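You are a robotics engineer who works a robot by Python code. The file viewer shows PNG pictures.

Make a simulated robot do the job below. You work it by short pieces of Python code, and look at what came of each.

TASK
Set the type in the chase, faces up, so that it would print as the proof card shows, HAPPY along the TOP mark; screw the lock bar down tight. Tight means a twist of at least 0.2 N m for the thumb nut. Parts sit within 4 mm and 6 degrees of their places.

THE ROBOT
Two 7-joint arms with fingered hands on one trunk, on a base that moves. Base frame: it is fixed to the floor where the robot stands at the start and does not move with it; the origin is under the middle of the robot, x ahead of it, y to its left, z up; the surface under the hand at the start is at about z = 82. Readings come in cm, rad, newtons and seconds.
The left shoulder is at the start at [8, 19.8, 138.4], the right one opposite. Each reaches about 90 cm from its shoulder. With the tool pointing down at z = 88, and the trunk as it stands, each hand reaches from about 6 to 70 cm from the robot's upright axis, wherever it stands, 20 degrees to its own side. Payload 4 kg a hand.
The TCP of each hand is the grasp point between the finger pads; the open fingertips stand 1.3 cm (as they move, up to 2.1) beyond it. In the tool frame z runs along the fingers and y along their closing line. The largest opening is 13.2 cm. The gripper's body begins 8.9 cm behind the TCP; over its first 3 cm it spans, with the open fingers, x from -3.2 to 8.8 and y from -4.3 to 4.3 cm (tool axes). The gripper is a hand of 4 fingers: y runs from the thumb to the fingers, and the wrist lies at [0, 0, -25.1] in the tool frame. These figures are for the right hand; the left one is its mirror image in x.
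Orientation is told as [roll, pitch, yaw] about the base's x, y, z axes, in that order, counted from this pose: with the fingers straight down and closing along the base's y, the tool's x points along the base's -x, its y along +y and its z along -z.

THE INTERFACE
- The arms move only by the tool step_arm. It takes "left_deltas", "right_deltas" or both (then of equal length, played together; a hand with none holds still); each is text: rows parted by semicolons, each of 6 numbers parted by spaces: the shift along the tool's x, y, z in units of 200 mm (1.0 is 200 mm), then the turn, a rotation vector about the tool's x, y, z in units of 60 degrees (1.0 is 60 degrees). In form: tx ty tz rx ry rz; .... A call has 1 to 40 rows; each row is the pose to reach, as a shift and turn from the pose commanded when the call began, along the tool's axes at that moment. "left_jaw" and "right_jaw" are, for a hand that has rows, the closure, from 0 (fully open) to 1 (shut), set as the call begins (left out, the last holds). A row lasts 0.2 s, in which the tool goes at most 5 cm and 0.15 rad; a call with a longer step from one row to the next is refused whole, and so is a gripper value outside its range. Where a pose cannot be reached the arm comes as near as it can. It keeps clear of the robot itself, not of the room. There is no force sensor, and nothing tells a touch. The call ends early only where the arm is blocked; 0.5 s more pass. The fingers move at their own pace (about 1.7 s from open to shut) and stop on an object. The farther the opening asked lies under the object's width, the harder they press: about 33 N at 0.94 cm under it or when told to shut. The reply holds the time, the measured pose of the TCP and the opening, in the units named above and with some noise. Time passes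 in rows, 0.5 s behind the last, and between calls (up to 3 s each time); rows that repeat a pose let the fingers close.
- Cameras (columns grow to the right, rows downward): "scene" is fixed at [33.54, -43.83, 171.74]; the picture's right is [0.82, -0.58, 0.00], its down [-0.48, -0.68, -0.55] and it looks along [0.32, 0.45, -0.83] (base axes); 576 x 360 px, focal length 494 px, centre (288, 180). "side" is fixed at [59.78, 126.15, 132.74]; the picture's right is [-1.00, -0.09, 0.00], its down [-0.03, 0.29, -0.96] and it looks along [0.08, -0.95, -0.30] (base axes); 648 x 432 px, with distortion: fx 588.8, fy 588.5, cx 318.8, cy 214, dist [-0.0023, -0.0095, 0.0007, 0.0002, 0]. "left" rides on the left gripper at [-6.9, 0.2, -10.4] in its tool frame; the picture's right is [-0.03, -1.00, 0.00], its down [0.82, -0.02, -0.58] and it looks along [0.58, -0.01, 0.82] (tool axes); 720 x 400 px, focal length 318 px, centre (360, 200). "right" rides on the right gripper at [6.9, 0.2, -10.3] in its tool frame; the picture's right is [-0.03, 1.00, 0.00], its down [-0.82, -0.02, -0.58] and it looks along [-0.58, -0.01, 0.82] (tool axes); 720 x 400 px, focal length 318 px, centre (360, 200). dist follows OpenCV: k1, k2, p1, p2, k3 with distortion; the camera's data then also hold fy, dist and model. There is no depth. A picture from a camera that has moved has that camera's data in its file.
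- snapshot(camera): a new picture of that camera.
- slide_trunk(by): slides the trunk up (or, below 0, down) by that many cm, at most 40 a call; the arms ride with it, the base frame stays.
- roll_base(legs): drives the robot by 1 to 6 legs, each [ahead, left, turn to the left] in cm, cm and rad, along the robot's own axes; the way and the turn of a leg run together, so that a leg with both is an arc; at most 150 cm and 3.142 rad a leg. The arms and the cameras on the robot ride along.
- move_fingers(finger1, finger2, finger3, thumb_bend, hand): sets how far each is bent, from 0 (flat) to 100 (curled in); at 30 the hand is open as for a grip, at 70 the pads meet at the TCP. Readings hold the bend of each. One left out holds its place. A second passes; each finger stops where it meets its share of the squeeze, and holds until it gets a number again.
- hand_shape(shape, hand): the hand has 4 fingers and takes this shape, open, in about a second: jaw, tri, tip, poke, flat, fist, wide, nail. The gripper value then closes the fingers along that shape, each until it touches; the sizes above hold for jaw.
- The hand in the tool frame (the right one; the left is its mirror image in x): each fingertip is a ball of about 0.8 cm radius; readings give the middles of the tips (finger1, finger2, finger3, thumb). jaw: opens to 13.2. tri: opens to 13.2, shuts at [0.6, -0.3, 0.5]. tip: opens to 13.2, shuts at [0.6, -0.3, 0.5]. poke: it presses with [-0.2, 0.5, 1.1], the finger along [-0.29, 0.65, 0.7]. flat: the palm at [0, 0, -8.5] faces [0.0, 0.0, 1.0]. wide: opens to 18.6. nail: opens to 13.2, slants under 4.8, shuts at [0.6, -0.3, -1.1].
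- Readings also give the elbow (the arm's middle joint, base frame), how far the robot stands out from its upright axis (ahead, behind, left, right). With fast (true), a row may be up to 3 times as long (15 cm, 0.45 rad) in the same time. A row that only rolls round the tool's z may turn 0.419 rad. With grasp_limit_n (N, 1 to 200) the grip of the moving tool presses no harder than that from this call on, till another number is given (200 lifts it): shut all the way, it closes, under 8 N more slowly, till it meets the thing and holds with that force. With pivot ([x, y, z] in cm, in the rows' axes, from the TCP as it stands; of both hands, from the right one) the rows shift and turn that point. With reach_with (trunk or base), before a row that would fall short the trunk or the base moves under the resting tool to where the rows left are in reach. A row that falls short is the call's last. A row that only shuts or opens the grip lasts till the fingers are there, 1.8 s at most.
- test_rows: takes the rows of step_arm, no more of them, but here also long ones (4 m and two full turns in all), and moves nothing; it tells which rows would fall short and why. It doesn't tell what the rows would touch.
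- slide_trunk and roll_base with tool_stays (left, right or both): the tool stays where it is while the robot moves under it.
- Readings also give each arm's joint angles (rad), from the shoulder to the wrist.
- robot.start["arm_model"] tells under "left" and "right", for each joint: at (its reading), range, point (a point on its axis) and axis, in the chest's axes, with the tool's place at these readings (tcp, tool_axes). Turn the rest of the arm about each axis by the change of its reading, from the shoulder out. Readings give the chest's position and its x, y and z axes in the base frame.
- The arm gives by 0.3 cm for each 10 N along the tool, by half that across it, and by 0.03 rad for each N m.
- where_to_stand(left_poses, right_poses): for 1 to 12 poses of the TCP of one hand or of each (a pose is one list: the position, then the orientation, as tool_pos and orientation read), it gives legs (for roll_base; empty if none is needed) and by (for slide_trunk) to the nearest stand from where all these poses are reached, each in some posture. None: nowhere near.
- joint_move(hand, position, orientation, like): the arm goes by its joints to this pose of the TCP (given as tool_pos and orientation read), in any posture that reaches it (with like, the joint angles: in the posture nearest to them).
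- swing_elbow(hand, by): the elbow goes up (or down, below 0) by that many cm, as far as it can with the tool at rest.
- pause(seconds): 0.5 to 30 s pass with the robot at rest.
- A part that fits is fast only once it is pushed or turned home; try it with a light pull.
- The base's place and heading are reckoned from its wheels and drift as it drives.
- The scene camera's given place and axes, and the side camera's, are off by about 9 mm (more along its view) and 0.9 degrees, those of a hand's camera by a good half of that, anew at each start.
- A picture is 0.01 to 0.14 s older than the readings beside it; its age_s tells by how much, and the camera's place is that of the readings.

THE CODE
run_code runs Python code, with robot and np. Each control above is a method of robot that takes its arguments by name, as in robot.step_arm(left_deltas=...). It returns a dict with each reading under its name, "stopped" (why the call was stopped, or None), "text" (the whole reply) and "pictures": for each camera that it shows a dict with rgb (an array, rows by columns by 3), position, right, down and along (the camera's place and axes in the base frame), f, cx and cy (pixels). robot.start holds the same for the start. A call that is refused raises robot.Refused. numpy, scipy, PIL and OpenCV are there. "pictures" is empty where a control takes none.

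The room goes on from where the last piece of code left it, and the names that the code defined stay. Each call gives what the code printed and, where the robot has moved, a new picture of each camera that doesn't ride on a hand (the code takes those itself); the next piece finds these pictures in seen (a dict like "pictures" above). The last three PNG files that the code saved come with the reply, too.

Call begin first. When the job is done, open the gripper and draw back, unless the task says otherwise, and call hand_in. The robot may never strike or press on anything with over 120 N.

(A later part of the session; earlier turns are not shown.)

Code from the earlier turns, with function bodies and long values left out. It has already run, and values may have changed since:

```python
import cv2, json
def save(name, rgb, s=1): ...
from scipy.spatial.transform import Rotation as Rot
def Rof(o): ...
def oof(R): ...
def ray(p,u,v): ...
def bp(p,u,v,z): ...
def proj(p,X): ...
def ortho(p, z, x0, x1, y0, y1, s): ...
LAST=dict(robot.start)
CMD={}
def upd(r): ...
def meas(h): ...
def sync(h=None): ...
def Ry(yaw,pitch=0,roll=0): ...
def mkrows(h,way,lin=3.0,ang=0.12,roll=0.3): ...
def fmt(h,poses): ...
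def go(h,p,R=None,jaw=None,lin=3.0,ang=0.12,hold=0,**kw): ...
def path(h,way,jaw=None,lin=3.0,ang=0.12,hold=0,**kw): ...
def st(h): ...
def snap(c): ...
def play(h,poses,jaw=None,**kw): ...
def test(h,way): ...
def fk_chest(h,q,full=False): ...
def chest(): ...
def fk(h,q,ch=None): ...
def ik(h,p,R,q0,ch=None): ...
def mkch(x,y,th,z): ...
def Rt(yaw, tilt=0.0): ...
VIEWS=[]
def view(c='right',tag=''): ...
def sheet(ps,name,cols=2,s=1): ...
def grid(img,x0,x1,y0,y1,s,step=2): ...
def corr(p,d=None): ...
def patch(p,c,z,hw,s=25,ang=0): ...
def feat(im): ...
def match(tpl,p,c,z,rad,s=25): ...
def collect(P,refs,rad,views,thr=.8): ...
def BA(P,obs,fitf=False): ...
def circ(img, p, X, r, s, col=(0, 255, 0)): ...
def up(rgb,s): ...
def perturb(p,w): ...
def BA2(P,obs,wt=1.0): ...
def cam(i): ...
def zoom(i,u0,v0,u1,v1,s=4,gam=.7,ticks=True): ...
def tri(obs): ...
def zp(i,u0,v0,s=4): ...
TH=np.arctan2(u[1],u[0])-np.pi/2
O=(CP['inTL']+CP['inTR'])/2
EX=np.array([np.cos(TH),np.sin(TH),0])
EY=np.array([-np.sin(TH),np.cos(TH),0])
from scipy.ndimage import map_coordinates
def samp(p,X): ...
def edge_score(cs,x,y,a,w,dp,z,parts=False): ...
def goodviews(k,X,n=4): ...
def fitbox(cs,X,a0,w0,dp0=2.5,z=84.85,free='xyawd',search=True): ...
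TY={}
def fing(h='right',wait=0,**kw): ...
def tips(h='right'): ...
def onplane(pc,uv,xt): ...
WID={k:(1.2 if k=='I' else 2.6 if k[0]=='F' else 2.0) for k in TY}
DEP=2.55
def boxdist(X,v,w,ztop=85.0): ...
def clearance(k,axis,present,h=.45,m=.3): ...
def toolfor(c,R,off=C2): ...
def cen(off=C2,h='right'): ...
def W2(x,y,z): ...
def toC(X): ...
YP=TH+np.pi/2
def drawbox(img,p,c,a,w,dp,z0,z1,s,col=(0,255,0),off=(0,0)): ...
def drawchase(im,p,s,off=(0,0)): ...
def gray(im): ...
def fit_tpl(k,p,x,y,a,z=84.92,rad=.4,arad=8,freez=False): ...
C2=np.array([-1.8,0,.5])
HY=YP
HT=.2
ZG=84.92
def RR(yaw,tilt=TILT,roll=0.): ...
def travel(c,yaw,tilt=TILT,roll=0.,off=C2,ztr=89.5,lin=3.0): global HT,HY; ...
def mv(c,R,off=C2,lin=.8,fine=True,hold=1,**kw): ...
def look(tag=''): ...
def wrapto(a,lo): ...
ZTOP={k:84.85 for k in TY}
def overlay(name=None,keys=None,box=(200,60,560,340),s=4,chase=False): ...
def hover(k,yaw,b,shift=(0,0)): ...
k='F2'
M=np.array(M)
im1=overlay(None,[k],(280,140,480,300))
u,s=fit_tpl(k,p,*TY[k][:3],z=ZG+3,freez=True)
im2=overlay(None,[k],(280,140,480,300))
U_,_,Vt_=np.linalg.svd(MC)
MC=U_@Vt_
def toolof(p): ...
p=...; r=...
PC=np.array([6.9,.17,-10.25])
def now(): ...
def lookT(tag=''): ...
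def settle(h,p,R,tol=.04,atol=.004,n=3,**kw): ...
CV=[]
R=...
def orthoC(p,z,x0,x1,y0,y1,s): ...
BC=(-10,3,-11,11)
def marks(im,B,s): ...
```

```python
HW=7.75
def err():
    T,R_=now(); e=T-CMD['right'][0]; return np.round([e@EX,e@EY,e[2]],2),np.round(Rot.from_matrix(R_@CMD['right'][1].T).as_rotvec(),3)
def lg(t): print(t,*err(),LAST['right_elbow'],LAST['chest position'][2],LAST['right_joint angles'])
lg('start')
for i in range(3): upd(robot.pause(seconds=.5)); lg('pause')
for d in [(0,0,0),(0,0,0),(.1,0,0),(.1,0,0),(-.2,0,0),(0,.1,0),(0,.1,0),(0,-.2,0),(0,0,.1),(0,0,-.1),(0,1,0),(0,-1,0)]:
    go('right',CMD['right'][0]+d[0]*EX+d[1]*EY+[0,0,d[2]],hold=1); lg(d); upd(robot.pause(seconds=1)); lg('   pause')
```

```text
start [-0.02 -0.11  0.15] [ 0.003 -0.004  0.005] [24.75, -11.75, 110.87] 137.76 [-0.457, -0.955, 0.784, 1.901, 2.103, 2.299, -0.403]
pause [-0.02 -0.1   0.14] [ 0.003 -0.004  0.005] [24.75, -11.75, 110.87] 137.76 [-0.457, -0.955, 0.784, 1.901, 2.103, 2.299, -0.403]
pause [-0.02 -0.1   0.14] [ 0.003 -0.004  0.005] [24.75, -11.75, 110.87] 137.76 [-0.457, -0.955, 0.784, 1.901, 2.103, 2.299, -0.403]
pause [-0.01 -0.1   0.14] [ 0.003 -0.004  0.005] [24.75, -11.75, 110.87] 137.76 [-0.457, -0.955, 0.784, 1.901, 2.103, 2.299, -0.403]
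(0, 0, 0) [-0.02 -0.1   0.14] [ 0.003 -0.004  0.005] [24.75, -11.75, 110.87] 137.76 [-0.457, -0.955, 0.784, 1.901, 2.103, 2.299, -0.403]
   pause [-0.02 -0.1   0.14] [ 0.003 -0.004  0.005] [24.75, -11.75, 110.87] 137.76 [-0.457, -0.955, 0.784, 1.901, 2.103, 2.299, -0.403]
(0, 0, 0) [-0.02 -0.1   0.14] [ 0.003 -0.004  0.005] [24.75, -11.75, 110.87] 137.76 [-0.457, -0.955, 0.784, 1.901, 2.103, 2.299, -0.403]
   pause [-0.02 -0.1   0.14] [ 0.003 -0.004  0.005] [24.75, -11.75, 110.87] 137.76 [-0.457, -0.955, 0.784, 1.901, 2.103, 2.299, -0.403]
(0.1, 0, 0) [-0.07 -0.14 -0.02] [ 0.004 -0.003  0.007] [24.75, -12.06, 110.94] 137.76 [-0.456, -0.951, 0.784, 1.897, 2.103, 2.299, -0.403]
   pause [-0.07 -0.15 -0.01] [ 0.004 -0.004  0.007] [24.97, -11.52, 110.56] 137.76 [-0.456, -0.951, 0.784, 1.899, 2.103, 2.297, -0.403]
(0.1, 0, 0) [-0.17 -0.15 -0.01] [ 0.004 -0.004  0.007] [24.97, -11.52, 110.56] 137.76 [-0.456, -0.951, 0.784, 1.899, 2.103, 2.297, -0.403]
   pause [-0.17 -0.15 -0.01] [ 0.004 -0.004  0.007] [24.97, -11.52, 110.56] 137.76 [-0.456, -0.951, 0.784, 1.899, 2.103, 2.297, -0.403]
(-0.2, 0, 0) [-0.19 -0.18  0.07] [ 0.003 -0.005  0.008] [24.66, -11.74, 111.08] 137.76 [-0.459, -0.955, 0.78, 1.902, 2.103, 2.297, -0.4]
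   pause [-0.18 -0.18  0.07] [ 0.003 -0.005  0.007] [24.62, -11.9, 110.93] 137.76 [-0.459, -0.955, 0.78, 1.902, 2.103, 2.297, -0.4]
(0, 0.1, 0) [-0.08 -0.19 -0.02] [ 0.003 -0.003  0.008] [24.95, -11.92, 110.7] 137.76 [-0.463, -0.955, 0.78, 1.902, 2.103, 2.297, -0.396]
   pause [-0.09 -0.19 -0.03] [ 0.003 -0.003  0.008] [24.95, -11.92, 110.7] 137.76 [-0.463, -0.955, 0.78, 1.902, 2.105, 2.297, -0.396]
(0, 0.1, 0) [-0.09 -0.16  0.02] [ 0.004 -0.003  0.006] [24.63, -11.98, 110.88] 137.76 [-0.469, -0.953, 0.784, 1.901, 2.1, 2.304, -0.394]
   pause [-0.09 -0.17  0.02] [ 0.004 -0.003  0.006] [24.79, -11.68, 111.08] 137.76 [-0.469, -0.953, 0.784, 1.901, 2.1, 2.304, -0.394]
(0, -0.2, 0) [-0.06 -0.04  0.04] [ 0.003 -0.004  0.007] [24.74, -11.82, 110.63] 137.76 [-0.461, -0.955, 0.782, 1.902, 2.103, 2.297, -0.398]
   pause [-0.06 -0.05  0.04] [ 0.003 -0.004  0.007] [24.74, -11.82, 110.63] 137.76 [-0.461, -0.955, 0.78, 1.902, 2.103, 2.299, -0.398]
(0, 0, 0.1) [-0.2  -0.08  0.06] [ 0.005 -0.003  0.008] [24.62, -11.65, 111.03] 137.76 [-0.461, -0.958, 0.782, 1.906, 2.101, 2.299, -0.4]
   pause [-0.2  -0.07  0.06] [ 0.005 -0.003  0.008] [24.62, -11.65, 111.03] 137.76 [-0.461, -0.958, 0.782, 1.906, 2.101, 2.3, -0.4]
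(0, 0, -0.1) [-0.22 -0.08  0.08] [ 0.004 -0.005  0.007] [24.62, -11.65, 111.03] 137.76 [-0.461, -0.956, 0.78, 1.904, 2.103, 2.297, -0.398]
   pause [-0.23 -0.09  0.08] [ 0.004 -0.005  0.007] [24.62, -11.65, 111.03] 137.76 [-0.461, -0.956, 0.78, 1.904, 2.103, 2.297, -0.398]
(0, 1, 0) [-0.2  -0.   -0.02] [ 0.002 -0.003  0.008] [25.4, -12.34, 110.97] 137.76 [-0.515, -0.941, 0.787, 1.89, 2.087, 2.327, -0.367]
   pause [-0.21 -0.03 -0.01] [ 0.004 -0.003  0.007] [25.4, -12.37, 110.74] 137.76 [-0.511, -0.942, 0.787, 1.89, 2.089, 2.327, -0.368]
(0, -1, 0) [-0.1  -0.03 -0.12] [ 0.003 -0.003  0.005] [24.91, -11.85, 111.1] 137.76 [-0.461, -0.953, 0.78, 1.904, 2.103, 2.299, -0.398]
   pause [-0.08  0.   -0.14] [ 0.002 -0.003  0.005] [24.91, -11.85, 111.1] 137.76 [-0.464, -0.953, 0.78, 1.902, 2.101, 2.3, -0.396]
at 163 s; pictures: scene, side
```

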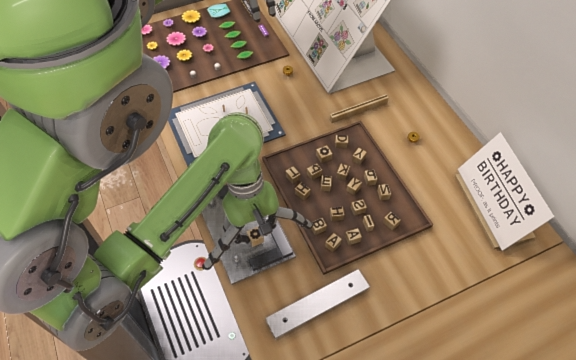

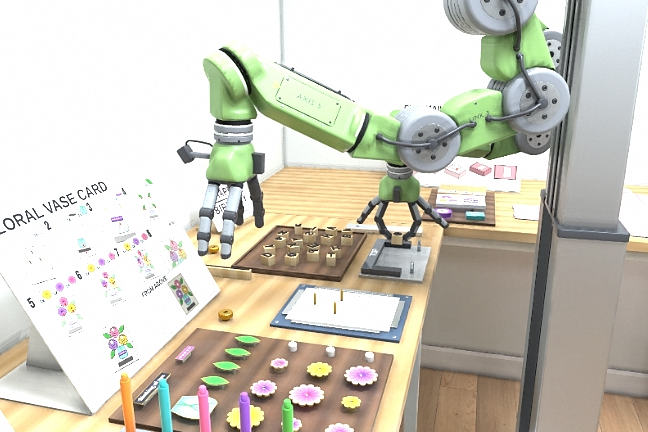

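```python
def settle(h,p,R,tol=.08,atol=.008,n=3,w=(1,1,1),**kw):
    for i in range(n+1):
        T,Rm=now(); d=T-p; e=np.abs(np.array([d@EX,d@EY,d[2]])*w).max(); rv=Rot.from_matrix(Rm@R.T).as_rotvec(); ea=np.linalg.norm(rv)
        if (e<tol and ea<atol) or i==n: break
        if e>.8: print('settle: large error',e); break
        g=.9 if i==0 else .6
        CMD[h]=(p+g*d,Rot.from_rotvec(rv*(g if ea>=atol*.6 else 0)).as_matrix()@R); go(h,p,R,hold=2,**kw)
    return np.round([d@EX,d@EY,d[2]],2).tolist(),round(ea,4),i
HOLD={}
def inhand(k,dz=None):
    p,(T,R_)=lookT('inhand '+k); yw=oof(R_)[2]
    if dz is not None:
        X=T+R_@C2+[0,0,dz]; a=yw+HOLD['da']
    else: X=T+R_@HOLD['Q']; a=yw+HOLD['da']
    u,s=fit_tpl(k,p,X[0],X[1],a,z=X[2],rad=.3,arad=4)
    HOLD['Q']=R_.T@(np.array([u[0],u[1],X[2]])-T); HOLD['da']=u[2]-yw; TY[k][:3]=u; ZTOP[k]=X[2]-.07
    print('inhand',k,'Q',np.round(HOLD['Q'],2),'da',round(np.degrees(wrapto(HOLD['da'],-np.pi)),1),'score',round(s,3),'at',np.round(toC(np.array([u[0],u[1],X[2]])),2),round(np.degrees(wrapto(u[2]-TH,-np.pi)),1))
    if s<.85: raise RuntimeError('poor match in hand')
def carry(x,y,z,lin=.8,fine=True,da=0,**kw):
    global HY
    yw=wrapto(TH+da-HOLD['da'],HY-np.pi); R=RR(yw,HT); HY=yw
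    go('right',toolfor(W2(x,y,z),R,HOLD['Q']),R,lin=lin,hold=2)
    if fine: return settle('right',toolfor(W2(x,y,z),R,HOLD['Q']),R,**kw)
def where(k,p=None,rad=.4,arad=8,pr=True):
    if p is None: p,_=lookT('where '+k)
    u,s=fit_tpl(k,p,*TY[k][:3],z=ZTOP[k]+.07,rad=rad,arad=arad)
    if s>.8: TY[k][:3]=u
    c=toC(np.array([u[0],u[1],0])); a=np.degrees(wrapto(u[2]-TH,-np.pi))
    if pr: print('  %s at x %.2f y %.2f ang %.1f score %.2f'%(k,c[0],c[1],a,s))
    return c[0],c[1],a,s
k='F2'
T,R_=toolof(VIEWS[[i for i,v in enumerate(VIEWS) if v['tag']==''][0]]); dz=ZG-(T+R_@C2)[2]; print('dz',dz)
HOLD['da']=-np.pi/2; inhand(k,dz)
print(carry(-3.35,-6.1,86.6)); print(carry(-3.35,-6.15,85.3,lin=.5)); inhand(k)
print(carry(-3.35,-6.25,85.0,lin=.3,n=1)); inhand(k); im1=overlay(None,[k],chase=True)
fing(finger2=60,finger3=60); ZTOP[k]=84.88; where(k); 
R=CMD['right'][1]; go('right',CMD['right'][0]+[0,0,2.5],R,lin=.8,hold=1); where(k); im2=overlay(None,[k],chase=True)
sheet([im1,im2],'a.png',2,.6)
```

```text
dz 0.574462357966965
inhand F2 Q [-1.79 -0.07 -0.09] da -89.9 score 0.986 at [-3.52 -4.86 87.09] 0.4
([0.04, -0.02, 0.03], np.float64(0.0054), 1)
([0.04, -0.08, -0.02], np.float64(0.0041), 3)
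inhand F2 Q [-1.79 -0.07 -0.09] da -89.5 score 0.988 at [-3.32 -6.23 85.27] 0.4
([-0.0, 0.01, 0.03], np.float64(0.0042), 1)
inhand F2 Q [-1.79 -0.07 -0.09] da -89.5 score 0.987 at [-3.35 -6.24 85.03] -0.1
  F2 at x -3.34 y -6.26 ang -0.4 score 0.99
  F2 at x -3.48 y -6.20 ang -0.5 score 0.99
at 172 s; pictures: scene, side, a.png
```

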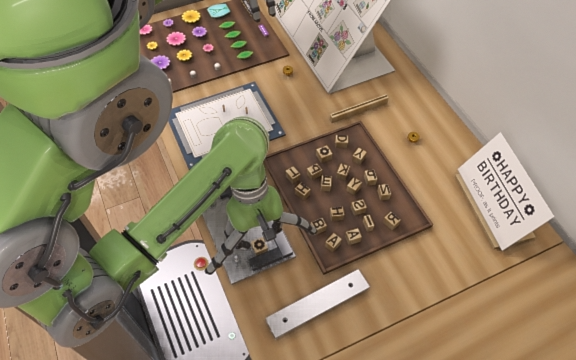

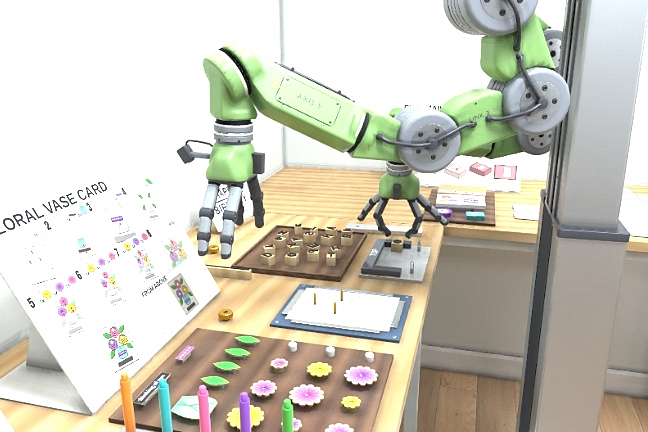

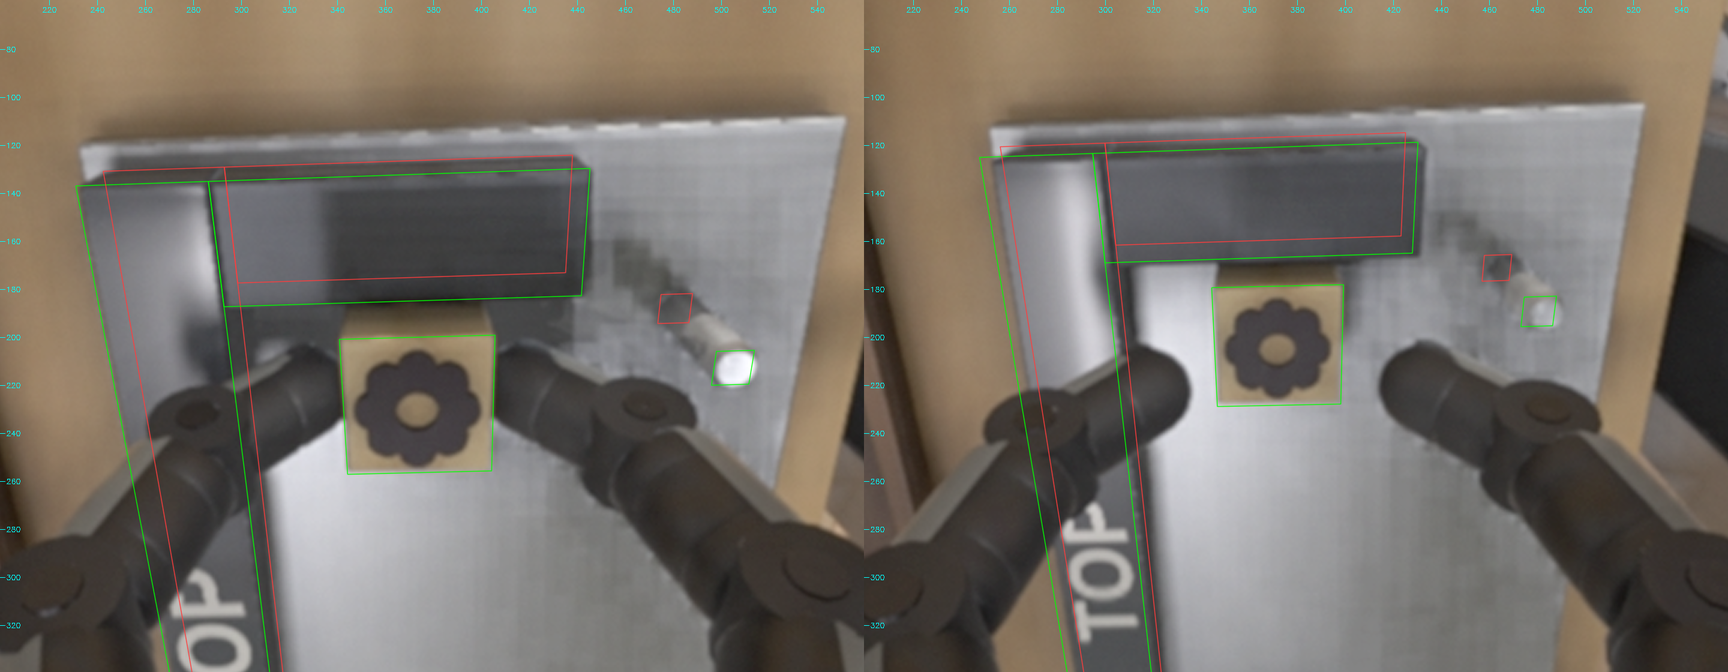

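```python
def tipy(b): return 0.8+(70-b)*.163
def finger_spheres(b,x,sg):
    if b<=5:
        t=np.array([x,sg*10.2,-1.15]); m=np.array([x,sg*2.8,-8.5]); return [(t+(m-t)*s,.85 if s>0 else .82) for s in np.linspace(0,.7,12)]
    al=np.radians(np.interp(b,[30,45,50,59,70],[10,30,36,45,50])); be=np.radians(np.interp(b,[30,45,57,70],[-18,0,13,25]))
    t=np.array([x,sg*tipy(b),.5]); a=np.array([0,sg*np.sin(al),-np.cos(al)]); dn=np.array([0,sg*np.cos(al),np.sin(al)])
    dip=t+2.2*a; pip=dip+3.4*np.array([0,sg*np.sin(be),-np.cos(be)])
    S=[(t+a*s,.8) for s in np.linspace(0,1.8,7)]+[(dip,.98)]+[(dip+(pip-dip)*s,.9) for s in np.linspace(.2,1,5)]
    S+=[(t-.65*a+.62*dn+[xx,0,0],.15) for xx in(-.3,.3)]
    return S
EXTRA={}
def obstacles():
    ob={k:(TY[k][0],TY[k][1],TY[k][2],DEP,WID[k],ZTOP[k]+.1) for k in TY}
    ob['topwall']=(*W2(1.1,0,0)[:2],TH,2.2,20,83.97); ob['plate']=(*W2(-4.1,0,0)[:2],TH,13.5,20.8,82.72)
    for nm,sg in(('L',1),('R',-1)):
        ob['wall'+nm]=(*W2(-3.125,sg*8.875,0)[:2],TH,6.25,2.25,83.97); ob['stud'+nm]=(*W2(-8.4,sg*7,0)[:2],TH,.62,.62,85.4)
    ob.update(EXTRA); return ob
def clear(T,R,b2,b3,ex=(),b1=0,b4=0,n=3):
    S=finger_spheres(b2,-1.8,1)+finger_spheres(b3,-1.8,-1)+finger_spheres(b1,1.8,1)+finger_spheres(b4,1.8,-1)
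    X=np.array([T+R@s[0] for s in S]); r=np.array([s[1] for s in S]); out=[]
    for k,(x,y,a,dp,w,zt) in obstacles().items():
        if k in ex: continue
        e1=np.array([np.cos(a),np.sin(a)]); e2=np.array([-e1[1],e1[0]]); d=X[:,:2]-[x,y]
        q=np.stack([abs(d@e1)-dp/2,abs(d@e2)-w/2,X[:,2]-zt],1)
        out.append((float(round((np.linalg.norm(np.maximum(q,0),axis=1)+np.minimum(q.max(1),0)-r).min(),2)),k))
    return sorted(out)[:n]
PB=45; PO=np.array([-1.8,tipy(PB),.5]); RP=RR(YP,.32,.05); ZP=83.97
def pusher():
    global HY,HT
    if abs(LAST['right_bend'][1]-PB)>2 or LAST['right_bend'][2]>5:
        fing(finger2=PB,finger3=0,wait=.5)
    PO[:]=tips()[1]*[0,1,0]+[-1.8,0,.5]; HY,HT=YP,.32
def pgo(x,y,z,lin=.8,chk=None,R=None,hold=1):
    R=RP if R is None else R
    T=toolfor(W2(x,y,z),R,PO)
    if chk is not None:
        c=clear(T,R,PB,0,ex=chk)
        if c[0][0]<.03: raise RuntimeError('collision predicted %s'%c)
    go('right',T,R,lin=lin,hold=hold)
def relook(k,rad=.4,arad=8):
    # look, and tie the command frame to this picture's frame
    p,(T,R_)=lookT('push '+k); CMD['right']=(T,CMD['right'][1]); w=where(k,p,rad,arad); b=toC(T+R_@PO); print('     ball',np.round(b,2)); return w,b
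def setC(k,x,y,a=None):
    TY[k][:2]=W2(x,y,0)[:2]
    if a is not None: TY[k][2]=TH+np.radians(a)
k='F2'; pusher(); print(tips())
x,y,a,s=where(k); xs=x-DEP/2-.8-.35
print(clear(toolfor(W2(xs,y,ZP),RP,PO),RP,PB,0),clear(toolfor(W2(-3.3,y,ZP),RP,PO),RP,PB,0,ex=[k]))
pgo(xs,y,86.6,lin=2); settle('right',toolfor(W2(xs,y,86.6),RP,PO),RP,n=1)
(x,y,a,s),b=relook(k); pgo(xs,y,ZP,chk=[]); (x,y,a,s),b=relook(k); im1=overlay(None,[k],(250,100,620,340),chase=True)
pgo(xs+1.3,y,ZP,lin=.3); setC(k,x+1,y); (x,y,a,s),b=relook(k);  im2=overlay(None,[k],(250,100,620,340),chase=True)
sheet([im1,im2],'a.png',2,.6)
```

```text
[[ 1.82 10.47 -1.45]
 [-1.77  4.94  0.5 ]
 [-1.81 -7.19  0.27]
 [ 1.85 -9.99 -0.95]]
  F2 at x -3.46 y -6.20 ang -0.2 score 0.99
[(0.17, 'plate'), (0.29, 'F2'), (0.54, 'B')] [(0.17, 'plate'), (0.74, 'H1'), (0.75, 'wallR')]
  F2 at x -3.18 y -6.24 ang -0.3 score 0.99
     ball [-5.79 -6.25 86.52]
  F2 at x -3.37 y -6.21 ang -0.3 score 0.99
     ball [-6.1  -6.22 83.99]
  F2 at x -2.58 y -6.23 ang -1.9 score 0.97
     ball [-4.61 -6.21 83.97]
at 178 s; pictures: scene, side, a.png
```

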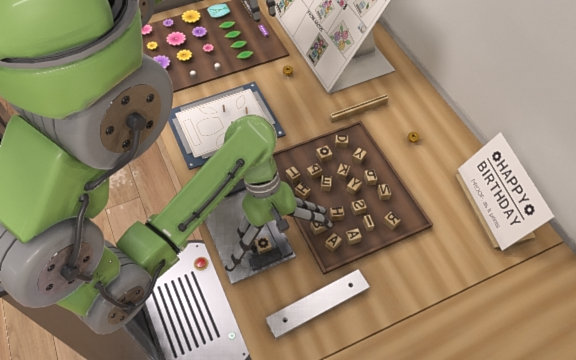

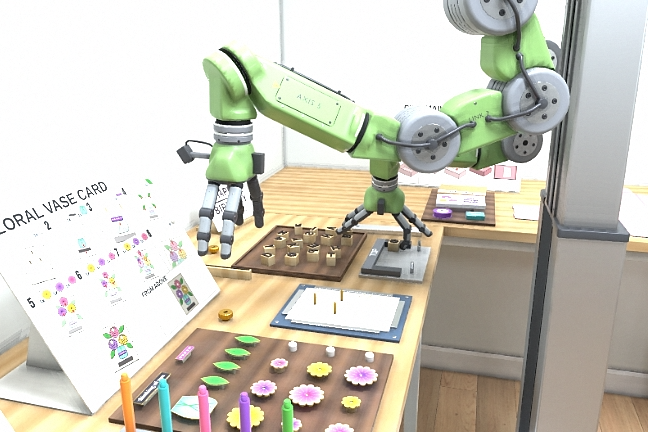

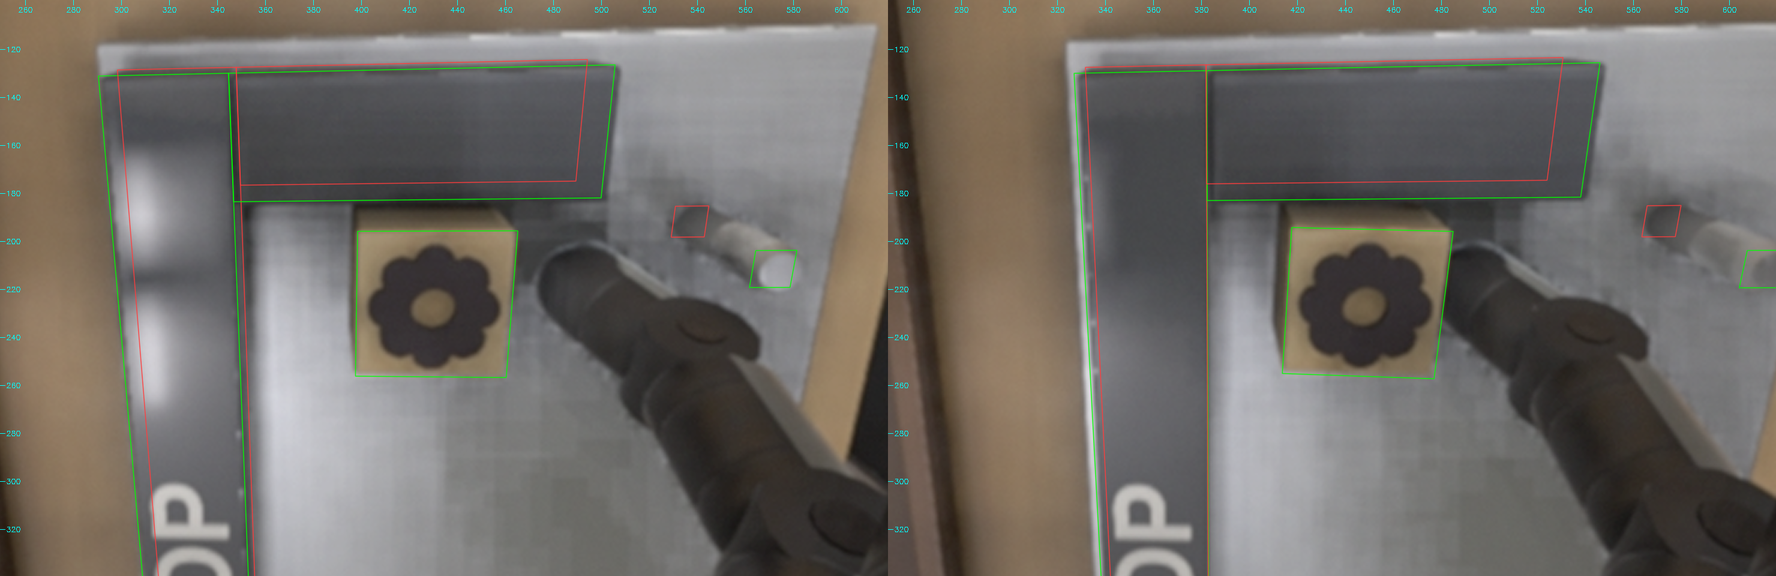

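```python
print(tips(),LAST['right_bend'])
def fingermask(p,T,R,ft=None):
    m=np.zeros((400,720),np.uint8); ft=tips() if ft is None else ft
    for (x,sg),t in zip(((1.8,1),(-1.8,1),(-1.8,-1),(1.8,-1)),ft):
        b=0 if abs(t[1])>8.5 else 70-(abs(t[1])-.8)/.163
        S=finger_spheres(b,x,sg); S=S+[(S[-3][0]+(np.array([x,sg*2.8,-8.5])-S[-3][0])*s,1.2) for s in np.linspace(0,1,6)]
        for c,r in S:
            X=T+R@c; D=(X-p['position'])@p['along']
            if D<1: continue
            uv=proj(p,X); cv2.circle(m,(int(uv[0]),int(uv[1])),int((r+.35)*p['f']/D*np.linalg.norm(X-p['position'])/D),1,-1)
    return m
def chase_offset(p,T,R,pr=False,mask=None):
    m=fingermask(p,T,R) if mask is None else mask; cc=toC(p['position']); img=cv2.GaussianBlur(np.sqrt(p['rgb'].astype(np.float32)),(0,0),.6)
    E=[('x',2.2,1,(-9.5,9.5)),('x',-6.25,-1,(8,9.8)),('x',-6.25,-1,(-9.8,-8)),('y',9.97,1,(-6,2)),('y',-9.97,-1,(-6,2)),('y',-HW,1,(-6,-.3)),('y',HW,-1,(-6,-.3))]
    est={'x':[],'y':[]}; off=np.arange(-.3,.301,.01)
    for ax,val,sg,(a,b) in E:
        if (cc['xy'.index(ax)]-val)*sg>-.0: continue
        t=np.arange(a,b,.1); U,Tt=np.meshgrid(val+off,t,indexing='ij'); Xc,Yc=(U,Tt) if ax=='x' else (Tt,U)
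        Pw=O+Xc[...,None]*EX+Yc[...,None]*EY; Pw[...,2]=83.95; uv=proj(p,Pw)
        ok=(uv[...,0]>3)&(uv[...,0]<716)&(uv[...,1]>3)&(uv[...,1]<396); ok=ok.all(0)
        ok&=m[np.clip(uv[30,:,1],0,399).astype(int),np.clip(uv[30,:,0],0,719).astype(int)]==0
        if ok.sum()<10: continue
        g=np.stack([map_coordinates(img[...,c],[uv[:,ok,1],uv[:,ok,0]],order=1) for c in range(3)],-1)
        G=np.linalg.norm(g[6:]-g[:-6],axis=-1).mean(1); i=G.argmax()
        if 2<i<len(G)-3:
            sel=(G>.7*G[i])&(abs(np.arange(len(G))-i)<9); e=(off[3:-3][sel]*G[sel]).sum()/G[sel].sum()
            est[ax].append((e,min(ok.sum(),50)*G[i]))
            if pr: print('    edge',ax,val,round(e,3),ok.sum(),round(G[i],2))
    return np.array([sum(e*w for e,w in est[a])/(sum(w for e,w in est[a])+2) for a in'xy'])
for i in CV+list(range(len(VIEWS)-9,len(VIEWS))):
    T,R_=toolof(VIEWS[i]); print(i,VIEWS[i]['tag'],np.round(chase_offset(cam(i),T,R_,True,mask=fingermask(cam(i),T,R_,tips() if i>=len(VIEWS)-4 else np.array([[0,10,0],[0,2,0],[0,2,0],[0,10,0]]))),2))
```

```text
[[  1.82  10.47  -1.45]
 [ -1.77   4.94   0.5 ]
 [ -1.78 -10.49  -1.41]
 [  1.84  -9.83  -1.02]] [0.0, 45.0, 0.0, 0.0]
    edge x -6.25 0.011 19 1.05
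    edge y 9.97 -0.029 77 0.72
24 chase [ 0.01 -0.03]
    edge x 2.2 -0.069 96 0.61
    edge x -6.25 -0.05 19 1.21
    edge x -6.25 -0.055 15 3.71
    edge y 9.97 -0.02 60 0.77
25 chase [-0.06 -0.02]
    edge x 2.2 -0.023 56 0.83
    edge x -6.25 0.006 18 1.02
    edge x -6.25 -0.069 19 2.69
    edge y -7.75 0.069 57 1.6
26 chase [-0.04  0.07]
    edge x 2.2 -0.122 57 0.78
    edge x -6.25 0.055 15 1.13
    edge x -6.25 -0.025 19 2.66
    edge y -7.75 0.019 57 1.63
27 inhand F2 [-0.05  0.02]
    edge x 2.2 0.016 39 0.77
    edge x -6.25 -0.048 19 1.43
    edge y -7.75 0.08 57 1.33
28 inhand F2 [-0.01  0.08]
    edge x 2.2 -0.005 39 0.84
    edge x -6.25 -0.09 19 2.06
    edge y -7.75 0.0 57 0.93
29 inhand F2 [-0.05  0.  ]
    edge x 2.2 -0.01 39 0.92
    edge x -6.25 -0.085 19 2.12
    edge y -7.75 -0.02 57 0.93
30 where F2 [-0.05 -0.02]
    edge x -6.25 -0.17 19 2.49
    edge y -7.75 0.035 57 1.83
31 where F2 [-0.16  0.03]
    edge x 2.2 -0.204 107 0.63
    edge x -6.25 -0.16 19 1.87
    edge y -7.75 0.044 57 1.91
32 where F2 [-0.18  0.04]
    edge x 2.2 0.24 137 1.72
    edge x -6.25 0.12 19 2.73
    edge y -7.75 -0.011 57 1.31
33 push F2 [ 0.19 -0.01]
    edge x 2.2 -0.085 96 1.26
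    edge x -6.25 -0.1 19 3.13
    edge y -7.75 0.001 57 1.22
34 push F2 [-0.09  0.  ]
    edge x 2.2 -0.045 131 3.37
    edge x -6.25 -0.105 19 2.84
    edge y -7.75 0.0 57 1.03
35 push F2 [-0.06  0.  ]
at 178 s; pictures: none, as the robot has not moved
```

```python
def shiftview(i,d):
    VIEWS[i]['position']=VIEWS[i]['position']+d; VIEWS[i]['tool']=(VIEWS[i]['tool'][0]+d,VIEWS[i]['tool'][1])
def lookR(tag='',reg=True,gz=.4):
    p,(T,R_)=lookT(tag); i=len(VIEWS)-1; Tc,Rc=CMD['right']
    dz=T[2]-Tc[2]
    if abs(dz)<.35: shiftview(i,np.array([0,0,-(1-gz)*dz]))
    if reg:
        o=chase_offset(cam(i),*VIEWS[i]['tool']); shiftview(i,-o[0]*EX-o[1]*EY)
    T=VIEWS[i]['tool'][0]
    CMD['right']=(T,Rot.from_rotvec(.5*Rot.from_matrix(R_@Rc.T).as_rotvec()).as_matrix()@Rc)
    LAST['err']=np.round([(T-Tc)@EX,(T-Tc)@EY,dz],2)
    return cam(i),(T,R_)
def relook(k,rad=.4,arad=8,pr=True):
    p,(T,R_)=lookR('push '+k); w=where(k,p,rad,arad,pr=False); b=toC(T+R_@PO)
    if pr: print('  %s x %.2f y %.2f ang %.1f sc %.2f | ball'%(k,*w),np.round(b,2),'err',LAST['err'])
    return w,b
k='F2'
(x,y,a,s),b=relook(k)
pgo(-DEP-.76+.1,b[1]-.05,ZP,lin=.3); setC(k,-1.3,y); (x,y,a,s),b=relook(k); im1=overlay(None,[k],(250,100,620,340),chase=True)
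pgo(b[0]-.5,b[1],ZP); pgo(b[0]-.5,b[1],86.4,lin=1.5); (x,y,a,s),b=relook(k)
ys=y+WID[k]/2+.8+.35
print(clear(toolfor(W2(-1.35,ys,ZP),RP,PO),RP,PB,0))
pgo(-1.35,ys,86.4,lin=1.5); relook(k); pgo(-1.35,ys,ZP,chk=[]); (x,y,a,s),b=relook(k)
pgo(-1.35,-HW+WID[k]+.76-.1,ZP,lin=.3); (x,y,a,s),b=relook(k); im2=overlay(None,[k],(250,100,620,340),chase=True)
pgo(b[0]-.1,b[1]+.5,ZP); pgo(b[0]-.1,b[1]+.5,87,lin=1.5); relook(k)
sheet([im1,im2],'a.png',2,.6)
```

```text
F2 x -2.52 y -6.24 ang -1.9 sc 0.97 | ball [-4.55 -6.22 83.97] err [ 0.06 -0.    0.  ]
  F2 x -1.25 y -6.36 ang -0.4 sc 0.96 | ball [-3.21 -6.24 84.  ] err [-0.    0.01  0.04]
  F2 x -1.27 y -6.36 ang -0.3 sc 0.98 | ball [-3.71 -6.28 86.41] err [-0.   -0.04  0.02]
[(0.17, 'plate'), (0.35, 'F2'), (0.49, 'topwall')]
  F2 x -1.21 y -6.35 ang -0.3 sc 0.98 | ball [-1.25 -3.89 86.42] err [0.1  0.02 0.01]
  F2 x -1.21 y -6.31 ang -0.3 sc 0.98 | ball [-1.35 -3.87 83.93] err [-0.    0.04 -0.13]
  F2 x -1.22 y -6.42 ang 0.2 sc 0.96 | ball [-1.33 -4.47 83.95] err [ 0.02  0.02 -0.07]
  F2 x -1.24 y -6.42 ang -0.1 sc 0.98 | ball [-1.46 -3.91 87.05] err [-0.03  0.06  0.11]
at 186 s; pictures: scene, side, a.png
```

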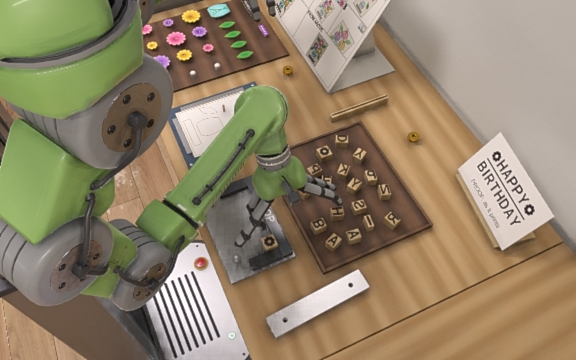

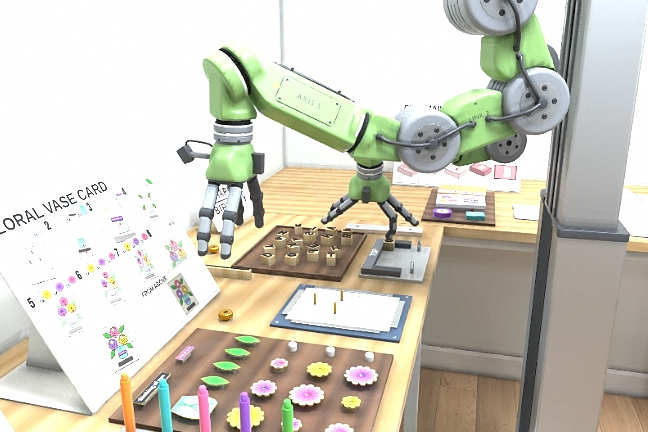

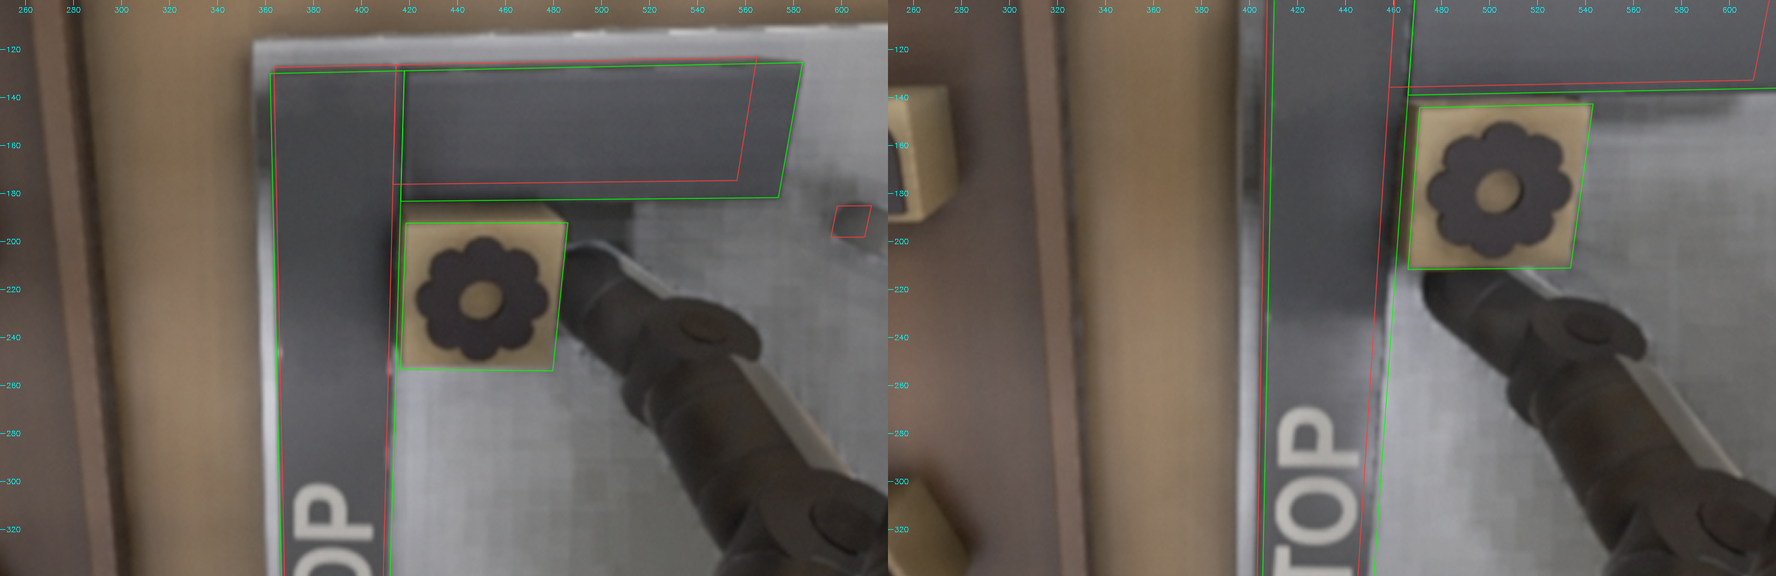

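```python
def plan_pick(k,axis,gone=(),yawopt=0,zc=84.38):
    v=TY[k]; half=(DEP if axis=='d' else WID[k])/2
    yaw=wrapto(v[2]+(np.pi/2 if axis=='d' else np.pi*yawopt),-1.9); R=RR(yaw); best=None
    ey=R[:,1]; ex=np.cross(ey,[0,0,-1])
    for m in(.4,.3,.2):
        b=70-(half+m)/.163
        for sy in(0,.1,-.1):
            if m-abs(sy)<.15: continue
            for sx in(0,.15,-.15,.3,-.3):
                if abs(sx)>(WID[k] if axis=='d' else DEP)/2-.55 and sx!=0: continue
                c=np.array([v[0],v[1],zc])+sy*ey+sx*ex
                cl=clear(toolfor(c,R),R,b,b,ex=[k,'plate',*gone],n=1)[0]
                sc=min(cl[0],m-abs(sy),.3)-.15*abs(sx)-.001*(.4-m)-.01*abs(sy)
                if best is None or sc>best[0]: best=(round(sc,2),dict(yaw=round(yaw,3),b=round(b,1),m=m,sx=sx,sy=sy,cl=cl))
    return best
left=[k for k in TY if k not in('F2','K','E','S','N')]
for k in left: print(k,plan_pick(k,'d'),'\n      ',plan_pick(k,'w'),plan_pick(k,'w',yawopt=1))
```

```text
D (0.3, {'yaw': np.float64(4.073), 'b': 59.7, 'm': 0.4, 'sx': 0, 'sy': 0, 'cl': (0.95, 'F1')}) 
       (0.3, {'yaw': np.float64(2.503), 'b': 61.4, 'm': 0.4, 'sx': 0, 'sy': 0, 'cl': (1.14, 'Y2')}) (0.3, {'yaw': np.float64(-0.639), 'b': 61.4, 'm': 0.4, 'sx': 0, 'sy': 0, 'cl': (1.05, 'E')})
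Y1 (0.18, {'yaw': np.float64(-1.22), 'b': 59.7, 'm': 0.4, 'sx': -0.3, 'sy': 0.1, 'cl': (0.23, 'K')}) 
       (0.3, {'yaw': np.float64(3.493), 'b': 61.4, 'm': 0.4, 'sx': 0, 'sy': 0, 'cl': (0.57, 'D')}) (0.26, {'yaw': np.float64(0.351), 'b': 61.4, 'm': 0.4, 'sx': 0.3, 'sy': 0, 'cl': (0.33, 'D')})
P1 (0.18, {'yaw': np.float64(2.709), 'b': 60.3, 'm': 0.3, 'sx': -0.15, 'sy': 0.1, 'cl': (0.22, 'Y1')}) 
       (0.07, {'yaw': np.float64(1.138), 'b': 62.6, 'm': 0.2, 'sx': -0.3, 'sy': 0, 'cl': (0.12, 'Y2')}) (-0.18, {'yaw': np.float64(4.279), 'b': 62.6, 'm': 0.2, 'sx': 0.3, 'sy': 0, 'cl': (-0.13, 'Y2')})
R (0.3, {'yaw': np.float64(3.265), 'b': 59.7, 'm': 0.4, 'sx': 0, 'sy': 0, 'cl': (1.08, 'P1')}) 
       (0.3, {'yaw': np.float64(1.694), 'b': 61.4, 'm': 0.4, 'sx': 0, 'sy': 0, 'cl': (0.46, 'I')}) (0.3, {'yaw': np.float64(-1.448), 'b': 61.4, 'm': 0.4, 'sx': 0, 'sy': 0, 'cl': (1.02, 'I')})
F1 (0.3, {'yaw': np.float64(2.971), 'b': 59.7, 'm': 0.4, 'sx': 0, 'sy': 0, 'cl': (0.94, 'K')}) 
       (0.25, {'yaw': np.float64(1.4), 'b': 59.6, 'm': 0.4, 'sx': 0.3, 'sy': 0.1, 'cl': (0.3, 'D')}) (0.3, {'yaw': np.float64(-1.741), 'b': 59.6, 'm': 0.4, 'sx': 0, 'sy': 0, 'cl': (0.51, 'D')})
Y2 (0.15, {'yaw': np.float64(1.886), 'b': 61.0, 'm': 0.2, 'sx': -0.3, 'sy': 0, 'cl': (0.2, 'P1')}) 
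       (-0.14, {'yaw': np.float64(0.315), 'b': 62.6, 'm': 0.2, 'sx': 0.3, 'sy': 0, 'cl': (-0.09, 'K')}) (0.16, {'yaw': np.float64(3.457), 'b': 62.0, 'm': 0.3, 'sx': -0.3, 'sy': 0, 'cl': (0.21, 'K')})
I (-0.68, {'yaw': np.float64(2.802), 'b': 60.3, 'm': 0.3, 'sx': 0, 'sy': 0.1, 'cl': (-0.68, 'S')}) 
       (0.11, {'yaw': np.float64(1.231), 'b': 65.1, 'm': 0.2, 'sx': -0.3, 'sy': 0, 'cl': (0.16, 'R')}) (-0.05, {'yaw': np.float64(4.373), 'b': 64.5, 'm': 0.3, 'sx': 0, 'sy': -0.1, 'cl': (-0.05, 'R')})
P2 (-0.17, {'yaw': np.float64(1.512), 'b': 61.0, 'm': 0.2, 'sx': 0.3, 'sy': 0, 'cl': (-0.12, 'T')}) 
       (-0.64, {'yaw': np.float64(-0.059), 'b': 62.6, 'm': 0.2, 'sx': 0.3, 'sy': 0, 'cl': (-0.59, 'E')}) (-0.42, {'yaw': np.float64(3.082), 'b': 62.0, 'm': 0.3, 'sx': -0.3, 'sy': -0.1, 'cl': (-0.37, 'E')})
H1 (-0.31, {'yaw': np.float64(1.066), 'b': 60.3, 'm': 0.3, 'sx': 0.15, 'sy': 0.1, 'cl': (-0.29, 'S')}) 
       (0.3, {'yaw': np.float64(-0.505), 'b': 61.4, 'm': 0.4, 'sx': 0, 'sy': 0, 'cl': (0.48, 'A1')}) (0.3, {'yaw': np.float64(2.637), 'b': 61.4, 'm': 0.4, 'sx': 0, 'sy': 0, 'cl': (0.79, 'A2')})
A1 (-0.71, {'yaw': np.float64(1.263), 'b': 60.3, 'm': 0.3, 'sx': 0, 'sy': -0.1, 'cl': (-0.71, 'A2')}) 
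       (0.3, {'yaw': np.float64(-0.308), 'b': 61.4, 'm': 0.4, 'sx': 0, 'sy': 0, 'cl': (0.39, 'H1')}) (0.3, {'yaw': np.float64(2.834), 'b': 61.4, 'm': 0.4, 'sx': 0, 'sy': 0.1, 'cl': (0.34, 'H1')})
T (-0.21, {'yaw': np.float64(0.024), 'b': 60.3, 'm': 0.3, 'sx': -0.3, 'sy': 0.1, 'cl': (-0.16, 'H2')}) 
       (0.24, {'yaw': np.float64(-1.546), 'b': 61.4, 'm': 0.4, 'sx': 0.3, 'sy': 0.1, 'cl': (0.29, 'P2')}) (0.3, {'yaw': np.float64(1.595), 'b': 61.4, 'm': 0.4, 'sx': 0, 'sy': 0, 'cl': (0.3, 'P2')})
H2 (0.22, {'yaw': np.float64(3.406), 'b': 60.3, 'm': 0.3, 'sx': -0.3, 'sy': 0, 'cl': (0.27, 'T')}) 
       (0.15, {'yaw': np.float64(1.835), 'b': 62.0, 'm': 0.3, 'sx': 0.3, 'sy': 0.1, 'cl': (0.2, 'P2')}) (0.3, {'yaw': np.float64(-1.307), 'b': 61.4, 'm': 0.4, 'sx': 0, 'sy': 0, 'cl': (0.39, 'P2')})
B (0.04, {'yaw': np.float64(-1.738), 'b': 60.3, 'm': 0.3, 'sx': -0.3, 'sy': -0.1, 'cl': (0.09, 'H1')}) 
       (0.03, {'yaw': np.float64(2.975), 'b': 62.0, 'm': 0.3, 'sx': 0, 'sy': -0.1, 'cl': (0.03, 'A2')}) (-0.04, {'yaw': np.float64(-0.167), 'b': 62.0, 'm': 0.3, 'sx': 0.15, 'sy': 0.1, 'cl': (-0.02, 'A2')})
A2 (0.25, {'yaw': np.float64(1.816), 'b': 59.7, 'm': 0.4, 'sx': -0.3, 'sy': 0.1, 'cl': (0.3, 'A1')}) 
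       (-0.05, {'yaw': np.float64(0.245), 'b': 62.0, 'm': 0.3, 'sx': 0.15, 'sy': -0.1, 'cl': (-0.03, 'B')}) (0.03, {'yaw': np.float64(3.387), 'b': 62.0, 'm': 0.3, 'sx': 0, 'sy': 0.1, 'cl': (0.03, 'B')})
at 186 s; pictures: none, as the robot has not moved
```

```python
def setfing(b2,b3=None):
    b3=b2 if b3 is None else b3
    fing(finger2=b2,finger3=b3)
    for i in range(6):
        t=tips(); ok=all((abs(t[j,1])>10 if b==0 else abs(abs(t[j,1])-tipy(b))<.22 and abs(t[j,2]-.5)<.2) for j,b in((1,b2),(2,b3)))
        if ok: return
        upd(robot.pause(seconds=.5))
    print('fingers not at the expected place',tips()[1:3])
def pusher():
    global HY,HT
    setfing(PB,0); HY,HT=YP,.32
PO=np.array([-1.8,4.92,.5])
SHOTS=[]
def pick(k,axis,pl,zc=84.38):
    v=TY[k]; yaw=pl['yaw']; R=RR(yaw); ey=R[:,1]; ex=np.cross(ey,[0,0,-1]); half=(DEP if axis=='d' else WID[k])/2
    tgt=lambda z:np.array([TY[k][0],TY[k][1],z])+pl['sy']*ey+pl['sx']*ex
    T,Rc=CMD['right']
    if (T+Rc@C2)[2]<87.5: go('right',T+[0,0,88-(T+Rc@C2)[2]],Rc,lin=1.5)
    setfing(pl['b']); travel(tgt(86.5),yaw)
    v0=v.copy()
    def track():
        p,(T,R_)=lookR('pick '+k,reg=False); u,s=fit_tpl(k,p,*v0[:3],z=ZTOP[k]+.07,rad=.5)
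        if s<.85: raise RuntimeError('poor match %.2f'%s)
        d=np.r_[v0[:2]-u[:2],0]; shiftview(len(VIEWS)-1,d); T=T+d; CMD['right']=(T,CMD['right'][1])
        e=T+R_@C2; e=e-tgt(e[2]); print('  pick',k,'pic offset',np.round(d[:2],2),'dang %.1f sc %.2f'%(np.degrees(u[2]-v0[2]),s),'hand err',np.round([e@ex,e@ey],2),'z %.2f'%(T+R_@C2)[2])
        return T,R_,e,u
    track(); go('right',toolfor(tgt(86.2),R),R,lin=.5,hold=1); track()
    go('right',toolfor(tgt(zc),R),R,lin=.5,hold=2); T,R_,e,u=track(); SHOTS.append(overlay(None,[k],(260,130,490,310),3))
    if abs(e@ey)>.13 or abs(e@ex)>.15: go('right',toolfor(tgt(zc),R),R,lin=.5,hold=2); T,R_,e,u=track()
    dz=ZTOP[k]+.07-(T+R_@C2)[2]; HOLD['da']=u[2]-yaw
    bc=70-half/.163+2.3; fing(finger2=bc,finger3=bc,wait=.5); print('  closed',tips()[1:3].tolist(),'dz %.2f'%dz)
    go('right',CMD['right'][0]+[0,0,3.6],R,lin=.8,hold=1)
    p,(T,R_)=lookT(); X=T+R_@C2-pl['sy']*ey-pl['sx']*ex+[0,0,dz]; HOLD['Q']=R_.T@(X-T); HOLD['half']=half; inhand(k); SHOTS.append(overlay(None,[k],(260,130,490,310),3))
def heldlook(k):
    p,(T,R_)=lookR('held '+k); X=T+R_@HOLD['Q']; yw=oof(R_)[2]
    u,s=fit_tpl(k,p,X[0],X[1],yw+HOLD['da'],z=X[2],rad=.2,arad=4)
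    if s<.85: raise RuntimeError('poor match in hand')
    HOLD['Q']=R_.T@(np.array([u[0],u[1],X[2]])-T); HOLD['da']=u[2]-yw; TY[k][:3]=u; ZTOP[k]=X[2]-.07
    c=toC(np.array([u[0],u[1],X[2]])); print('  held',k,np.round(c,2),'ang %.1f sc %.2f'%(np.degrees(wrapto(u[2]-TH,-np.pi)),s),'err',LAST['err']); return c
def setdown(k,x,y,yaw=None,m=.35,ylower=None,xlower=None,da=0):
    yaw=wrapto(TH+da-HOLD['da'],(YP if yaw is None else yaw)-np.pi); R=RR(yaw); bo=70-(HOLD['half']+m)/.163
    cl=clear(toolfor(W2(x,y,84.97),R,HOLD['Q']),R,bo,bo,ex=[k,'plate']); print('  clearance at set-down',cl)
    if cl[0][0]<.04: raise RuntimeError('too tight')
    xl=x if xlower is None else xlower; yl=y if ylower is None else ylower
    travel(W2(xl,yl,88.2),yaw,off=HOLD['Q'],ztr=89.8); heldlook(k)
    carry(xl,yl,87.5,fine=False,da=da); heldlook(k)
    carry(xl,yl,85.4,lin=.5,fine=False,da=da); heldlook(k)
    if (xl,yl)!=(x,y): carry(xl,y,85.3,lin=.3,fine=False,da=da); heldlook(k); carry(x,y,85.3,lin=.4,fine=False,da=da); heldlook(k)
    carry(x,y,84.97,lin=.3,fine=False,da=da); heldlook(k); SHOTS.append(overlay(None,[k],(260,130,490,310),3,chase=True))
    fing(finger2=bo,finger3=bo); ZTOP[k]=84.88
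    go('right',CMD['right'][0]+[0,0,2.6],CMD['right'][1],lin=.8,hold=1); p,_=lookR(); return where(k,p)
def push_fwd(k,xend,yt,over=.08):
    pusher(); c=toC(np.array([*TY[k][:2],0])); x,y=c[:2]; xs=x-DEP/2-.8-.3
    pgo(xs,y,86.4,lin=2); (x,y,a,s),b=relook(k)
    yb=y-np.radians(a)*(DEP/2+.8); xs=x-DEP/2-.8-.3
    pgo(xs,yb,ZP,chk=[]); (x,y,a,s),b=relook(k)
    xb=xend-DEP/2-.76+over; yb=y-np.radians(a)*(DEP/2+.8)
    pgo(x-DEP/2-.76,yb,ZP,lin=.3); b=np.array([x-DEP/2-.76,yb,ZP])
    for i in range(8):
        rem=xb-b[0]
        if rem<.05: break
        ds=rem if rem<.85 else min(.65,rem/2); phi=np.clip(2.2*np.radians(a)+.25*(y-yt),-.25,.25) if ds!=rem else np.clip(np.radians(a)*1.5,-.15,.15)
        pgo(b[0]+ds,b[1]+ds*phi,ZP,lin=.3); setC(k,min(x+ds,xend),y); (x,y,a,s),b=relook(k)
        if s<.8 or abs(a)>12 or b[0]-(x-DEP/2-.76)>.3: raise RuntimeError('push went wrong')
        if ds==rem: break
    SHOTS.append(overlay(None,[k],(350,130,580,310),3,chase=True))
    pgo(b[0]-.45,b[1],ZP); pgo(b[0]-.45,b[1],86.4,lin=1.5); return relook(k)[0]
def push_right(k,yend,over=.08,dx=-.08):
    c=toC(np.array([*TY[k][:2],0])); x,y=c[:2]; ys=y+WID[k]/2+.8+.3; xb=x+dx
    pgo(xb,ys,86.4,lin=1.5); (x,y,a,s),b=relook(k); ys=y+WID[k]/2+.8+.3
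    pgo(xb,ys,ZP,chk=[]); (x,y,a,s),b=relook(k)
    pgo(xb,yend+WID[k]/2+.76-over,ZP,lin=.3); setC(k,x,yend); (x,y,a,s),b=relook(k); SHOTS.append(overlay(None,[k],(370,100,600,280),3,chase=True))
    pgo(b[0]-.05,b[1]+.4,ZP); pgo(b[0]-.05,b[1]+.4,86.6,lin=1.5); return relook(k)[0]
def cpos(k): c=toC(np.array([*TY[k][:2],0])); return c[0],c[1]
k='H2'; SHOTS=[]
pl=plan_pick(k,'d')[1]; print(pl); pick(k,'d',pl)
ye=cpos('F2')[1]+1.3+1.0
setdown(k,-3.35,ye+.2)
sheet(SHOTS,'a.png',3)
```

```text
{'yaw': np.float64(3.406), 'b': 60.3, 'm': 0.3, 'sx': -0.3, 'sy': 0, 'cl': (0.27, 'T')}
fingers not at the expected place [[-1.79  2.5   0.49]
 [-1.79 -4.05  1.07]]
  pick H2 pic offset [0.05 0.15] dang -0.2 sc 0.94 hand err [-0.09 -0.14] z 86.45
  pick H2 pic offset [0.11 0.03] dang -0.3 sc 0.94 hand err [0.09 0.03] z 86.23
  pick H2 pic offset [ 0.02 -0.04] dang -0.3 sc 0.92 hand err [-0.1  0. ] z 84.43
  closed [[-1.82, 1.89, 0.5], [-1.8, -1.89, 0.58]] dz 0.49
inhand H2 Q [-1.27 -0.01  0.11] da -90.0 score 0.935 at [ 9.84  1.63 88.62] 115.6
  clearance at set-down [(0.21, 'topwall'), (0.84, 'F2'), (1.36, 'B')]
  held H2 [-3.3  -4.01 88.19] ang -0.5 sc 0.96 err [ 0.04 -0.11 -0.02]
  held H2 [-3.33 -3.86 87.54] ang 0.2 sc 0.96 err [0.02 0.06 0.07]
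  held H2 [-3.39 -3.95 85.36] ang 0.2 sc 0.96 err [-0.04 -0.03 -0.13]
  held H2 [-3.34 -3.92 84.96] ang 0.1 sc 0.96 err [ 0.02  0.01 -0.02]
  H2 at x -3.35 y -3.93 ang 0.3 score 0.97
at 211 s; pictures: scene, side
```

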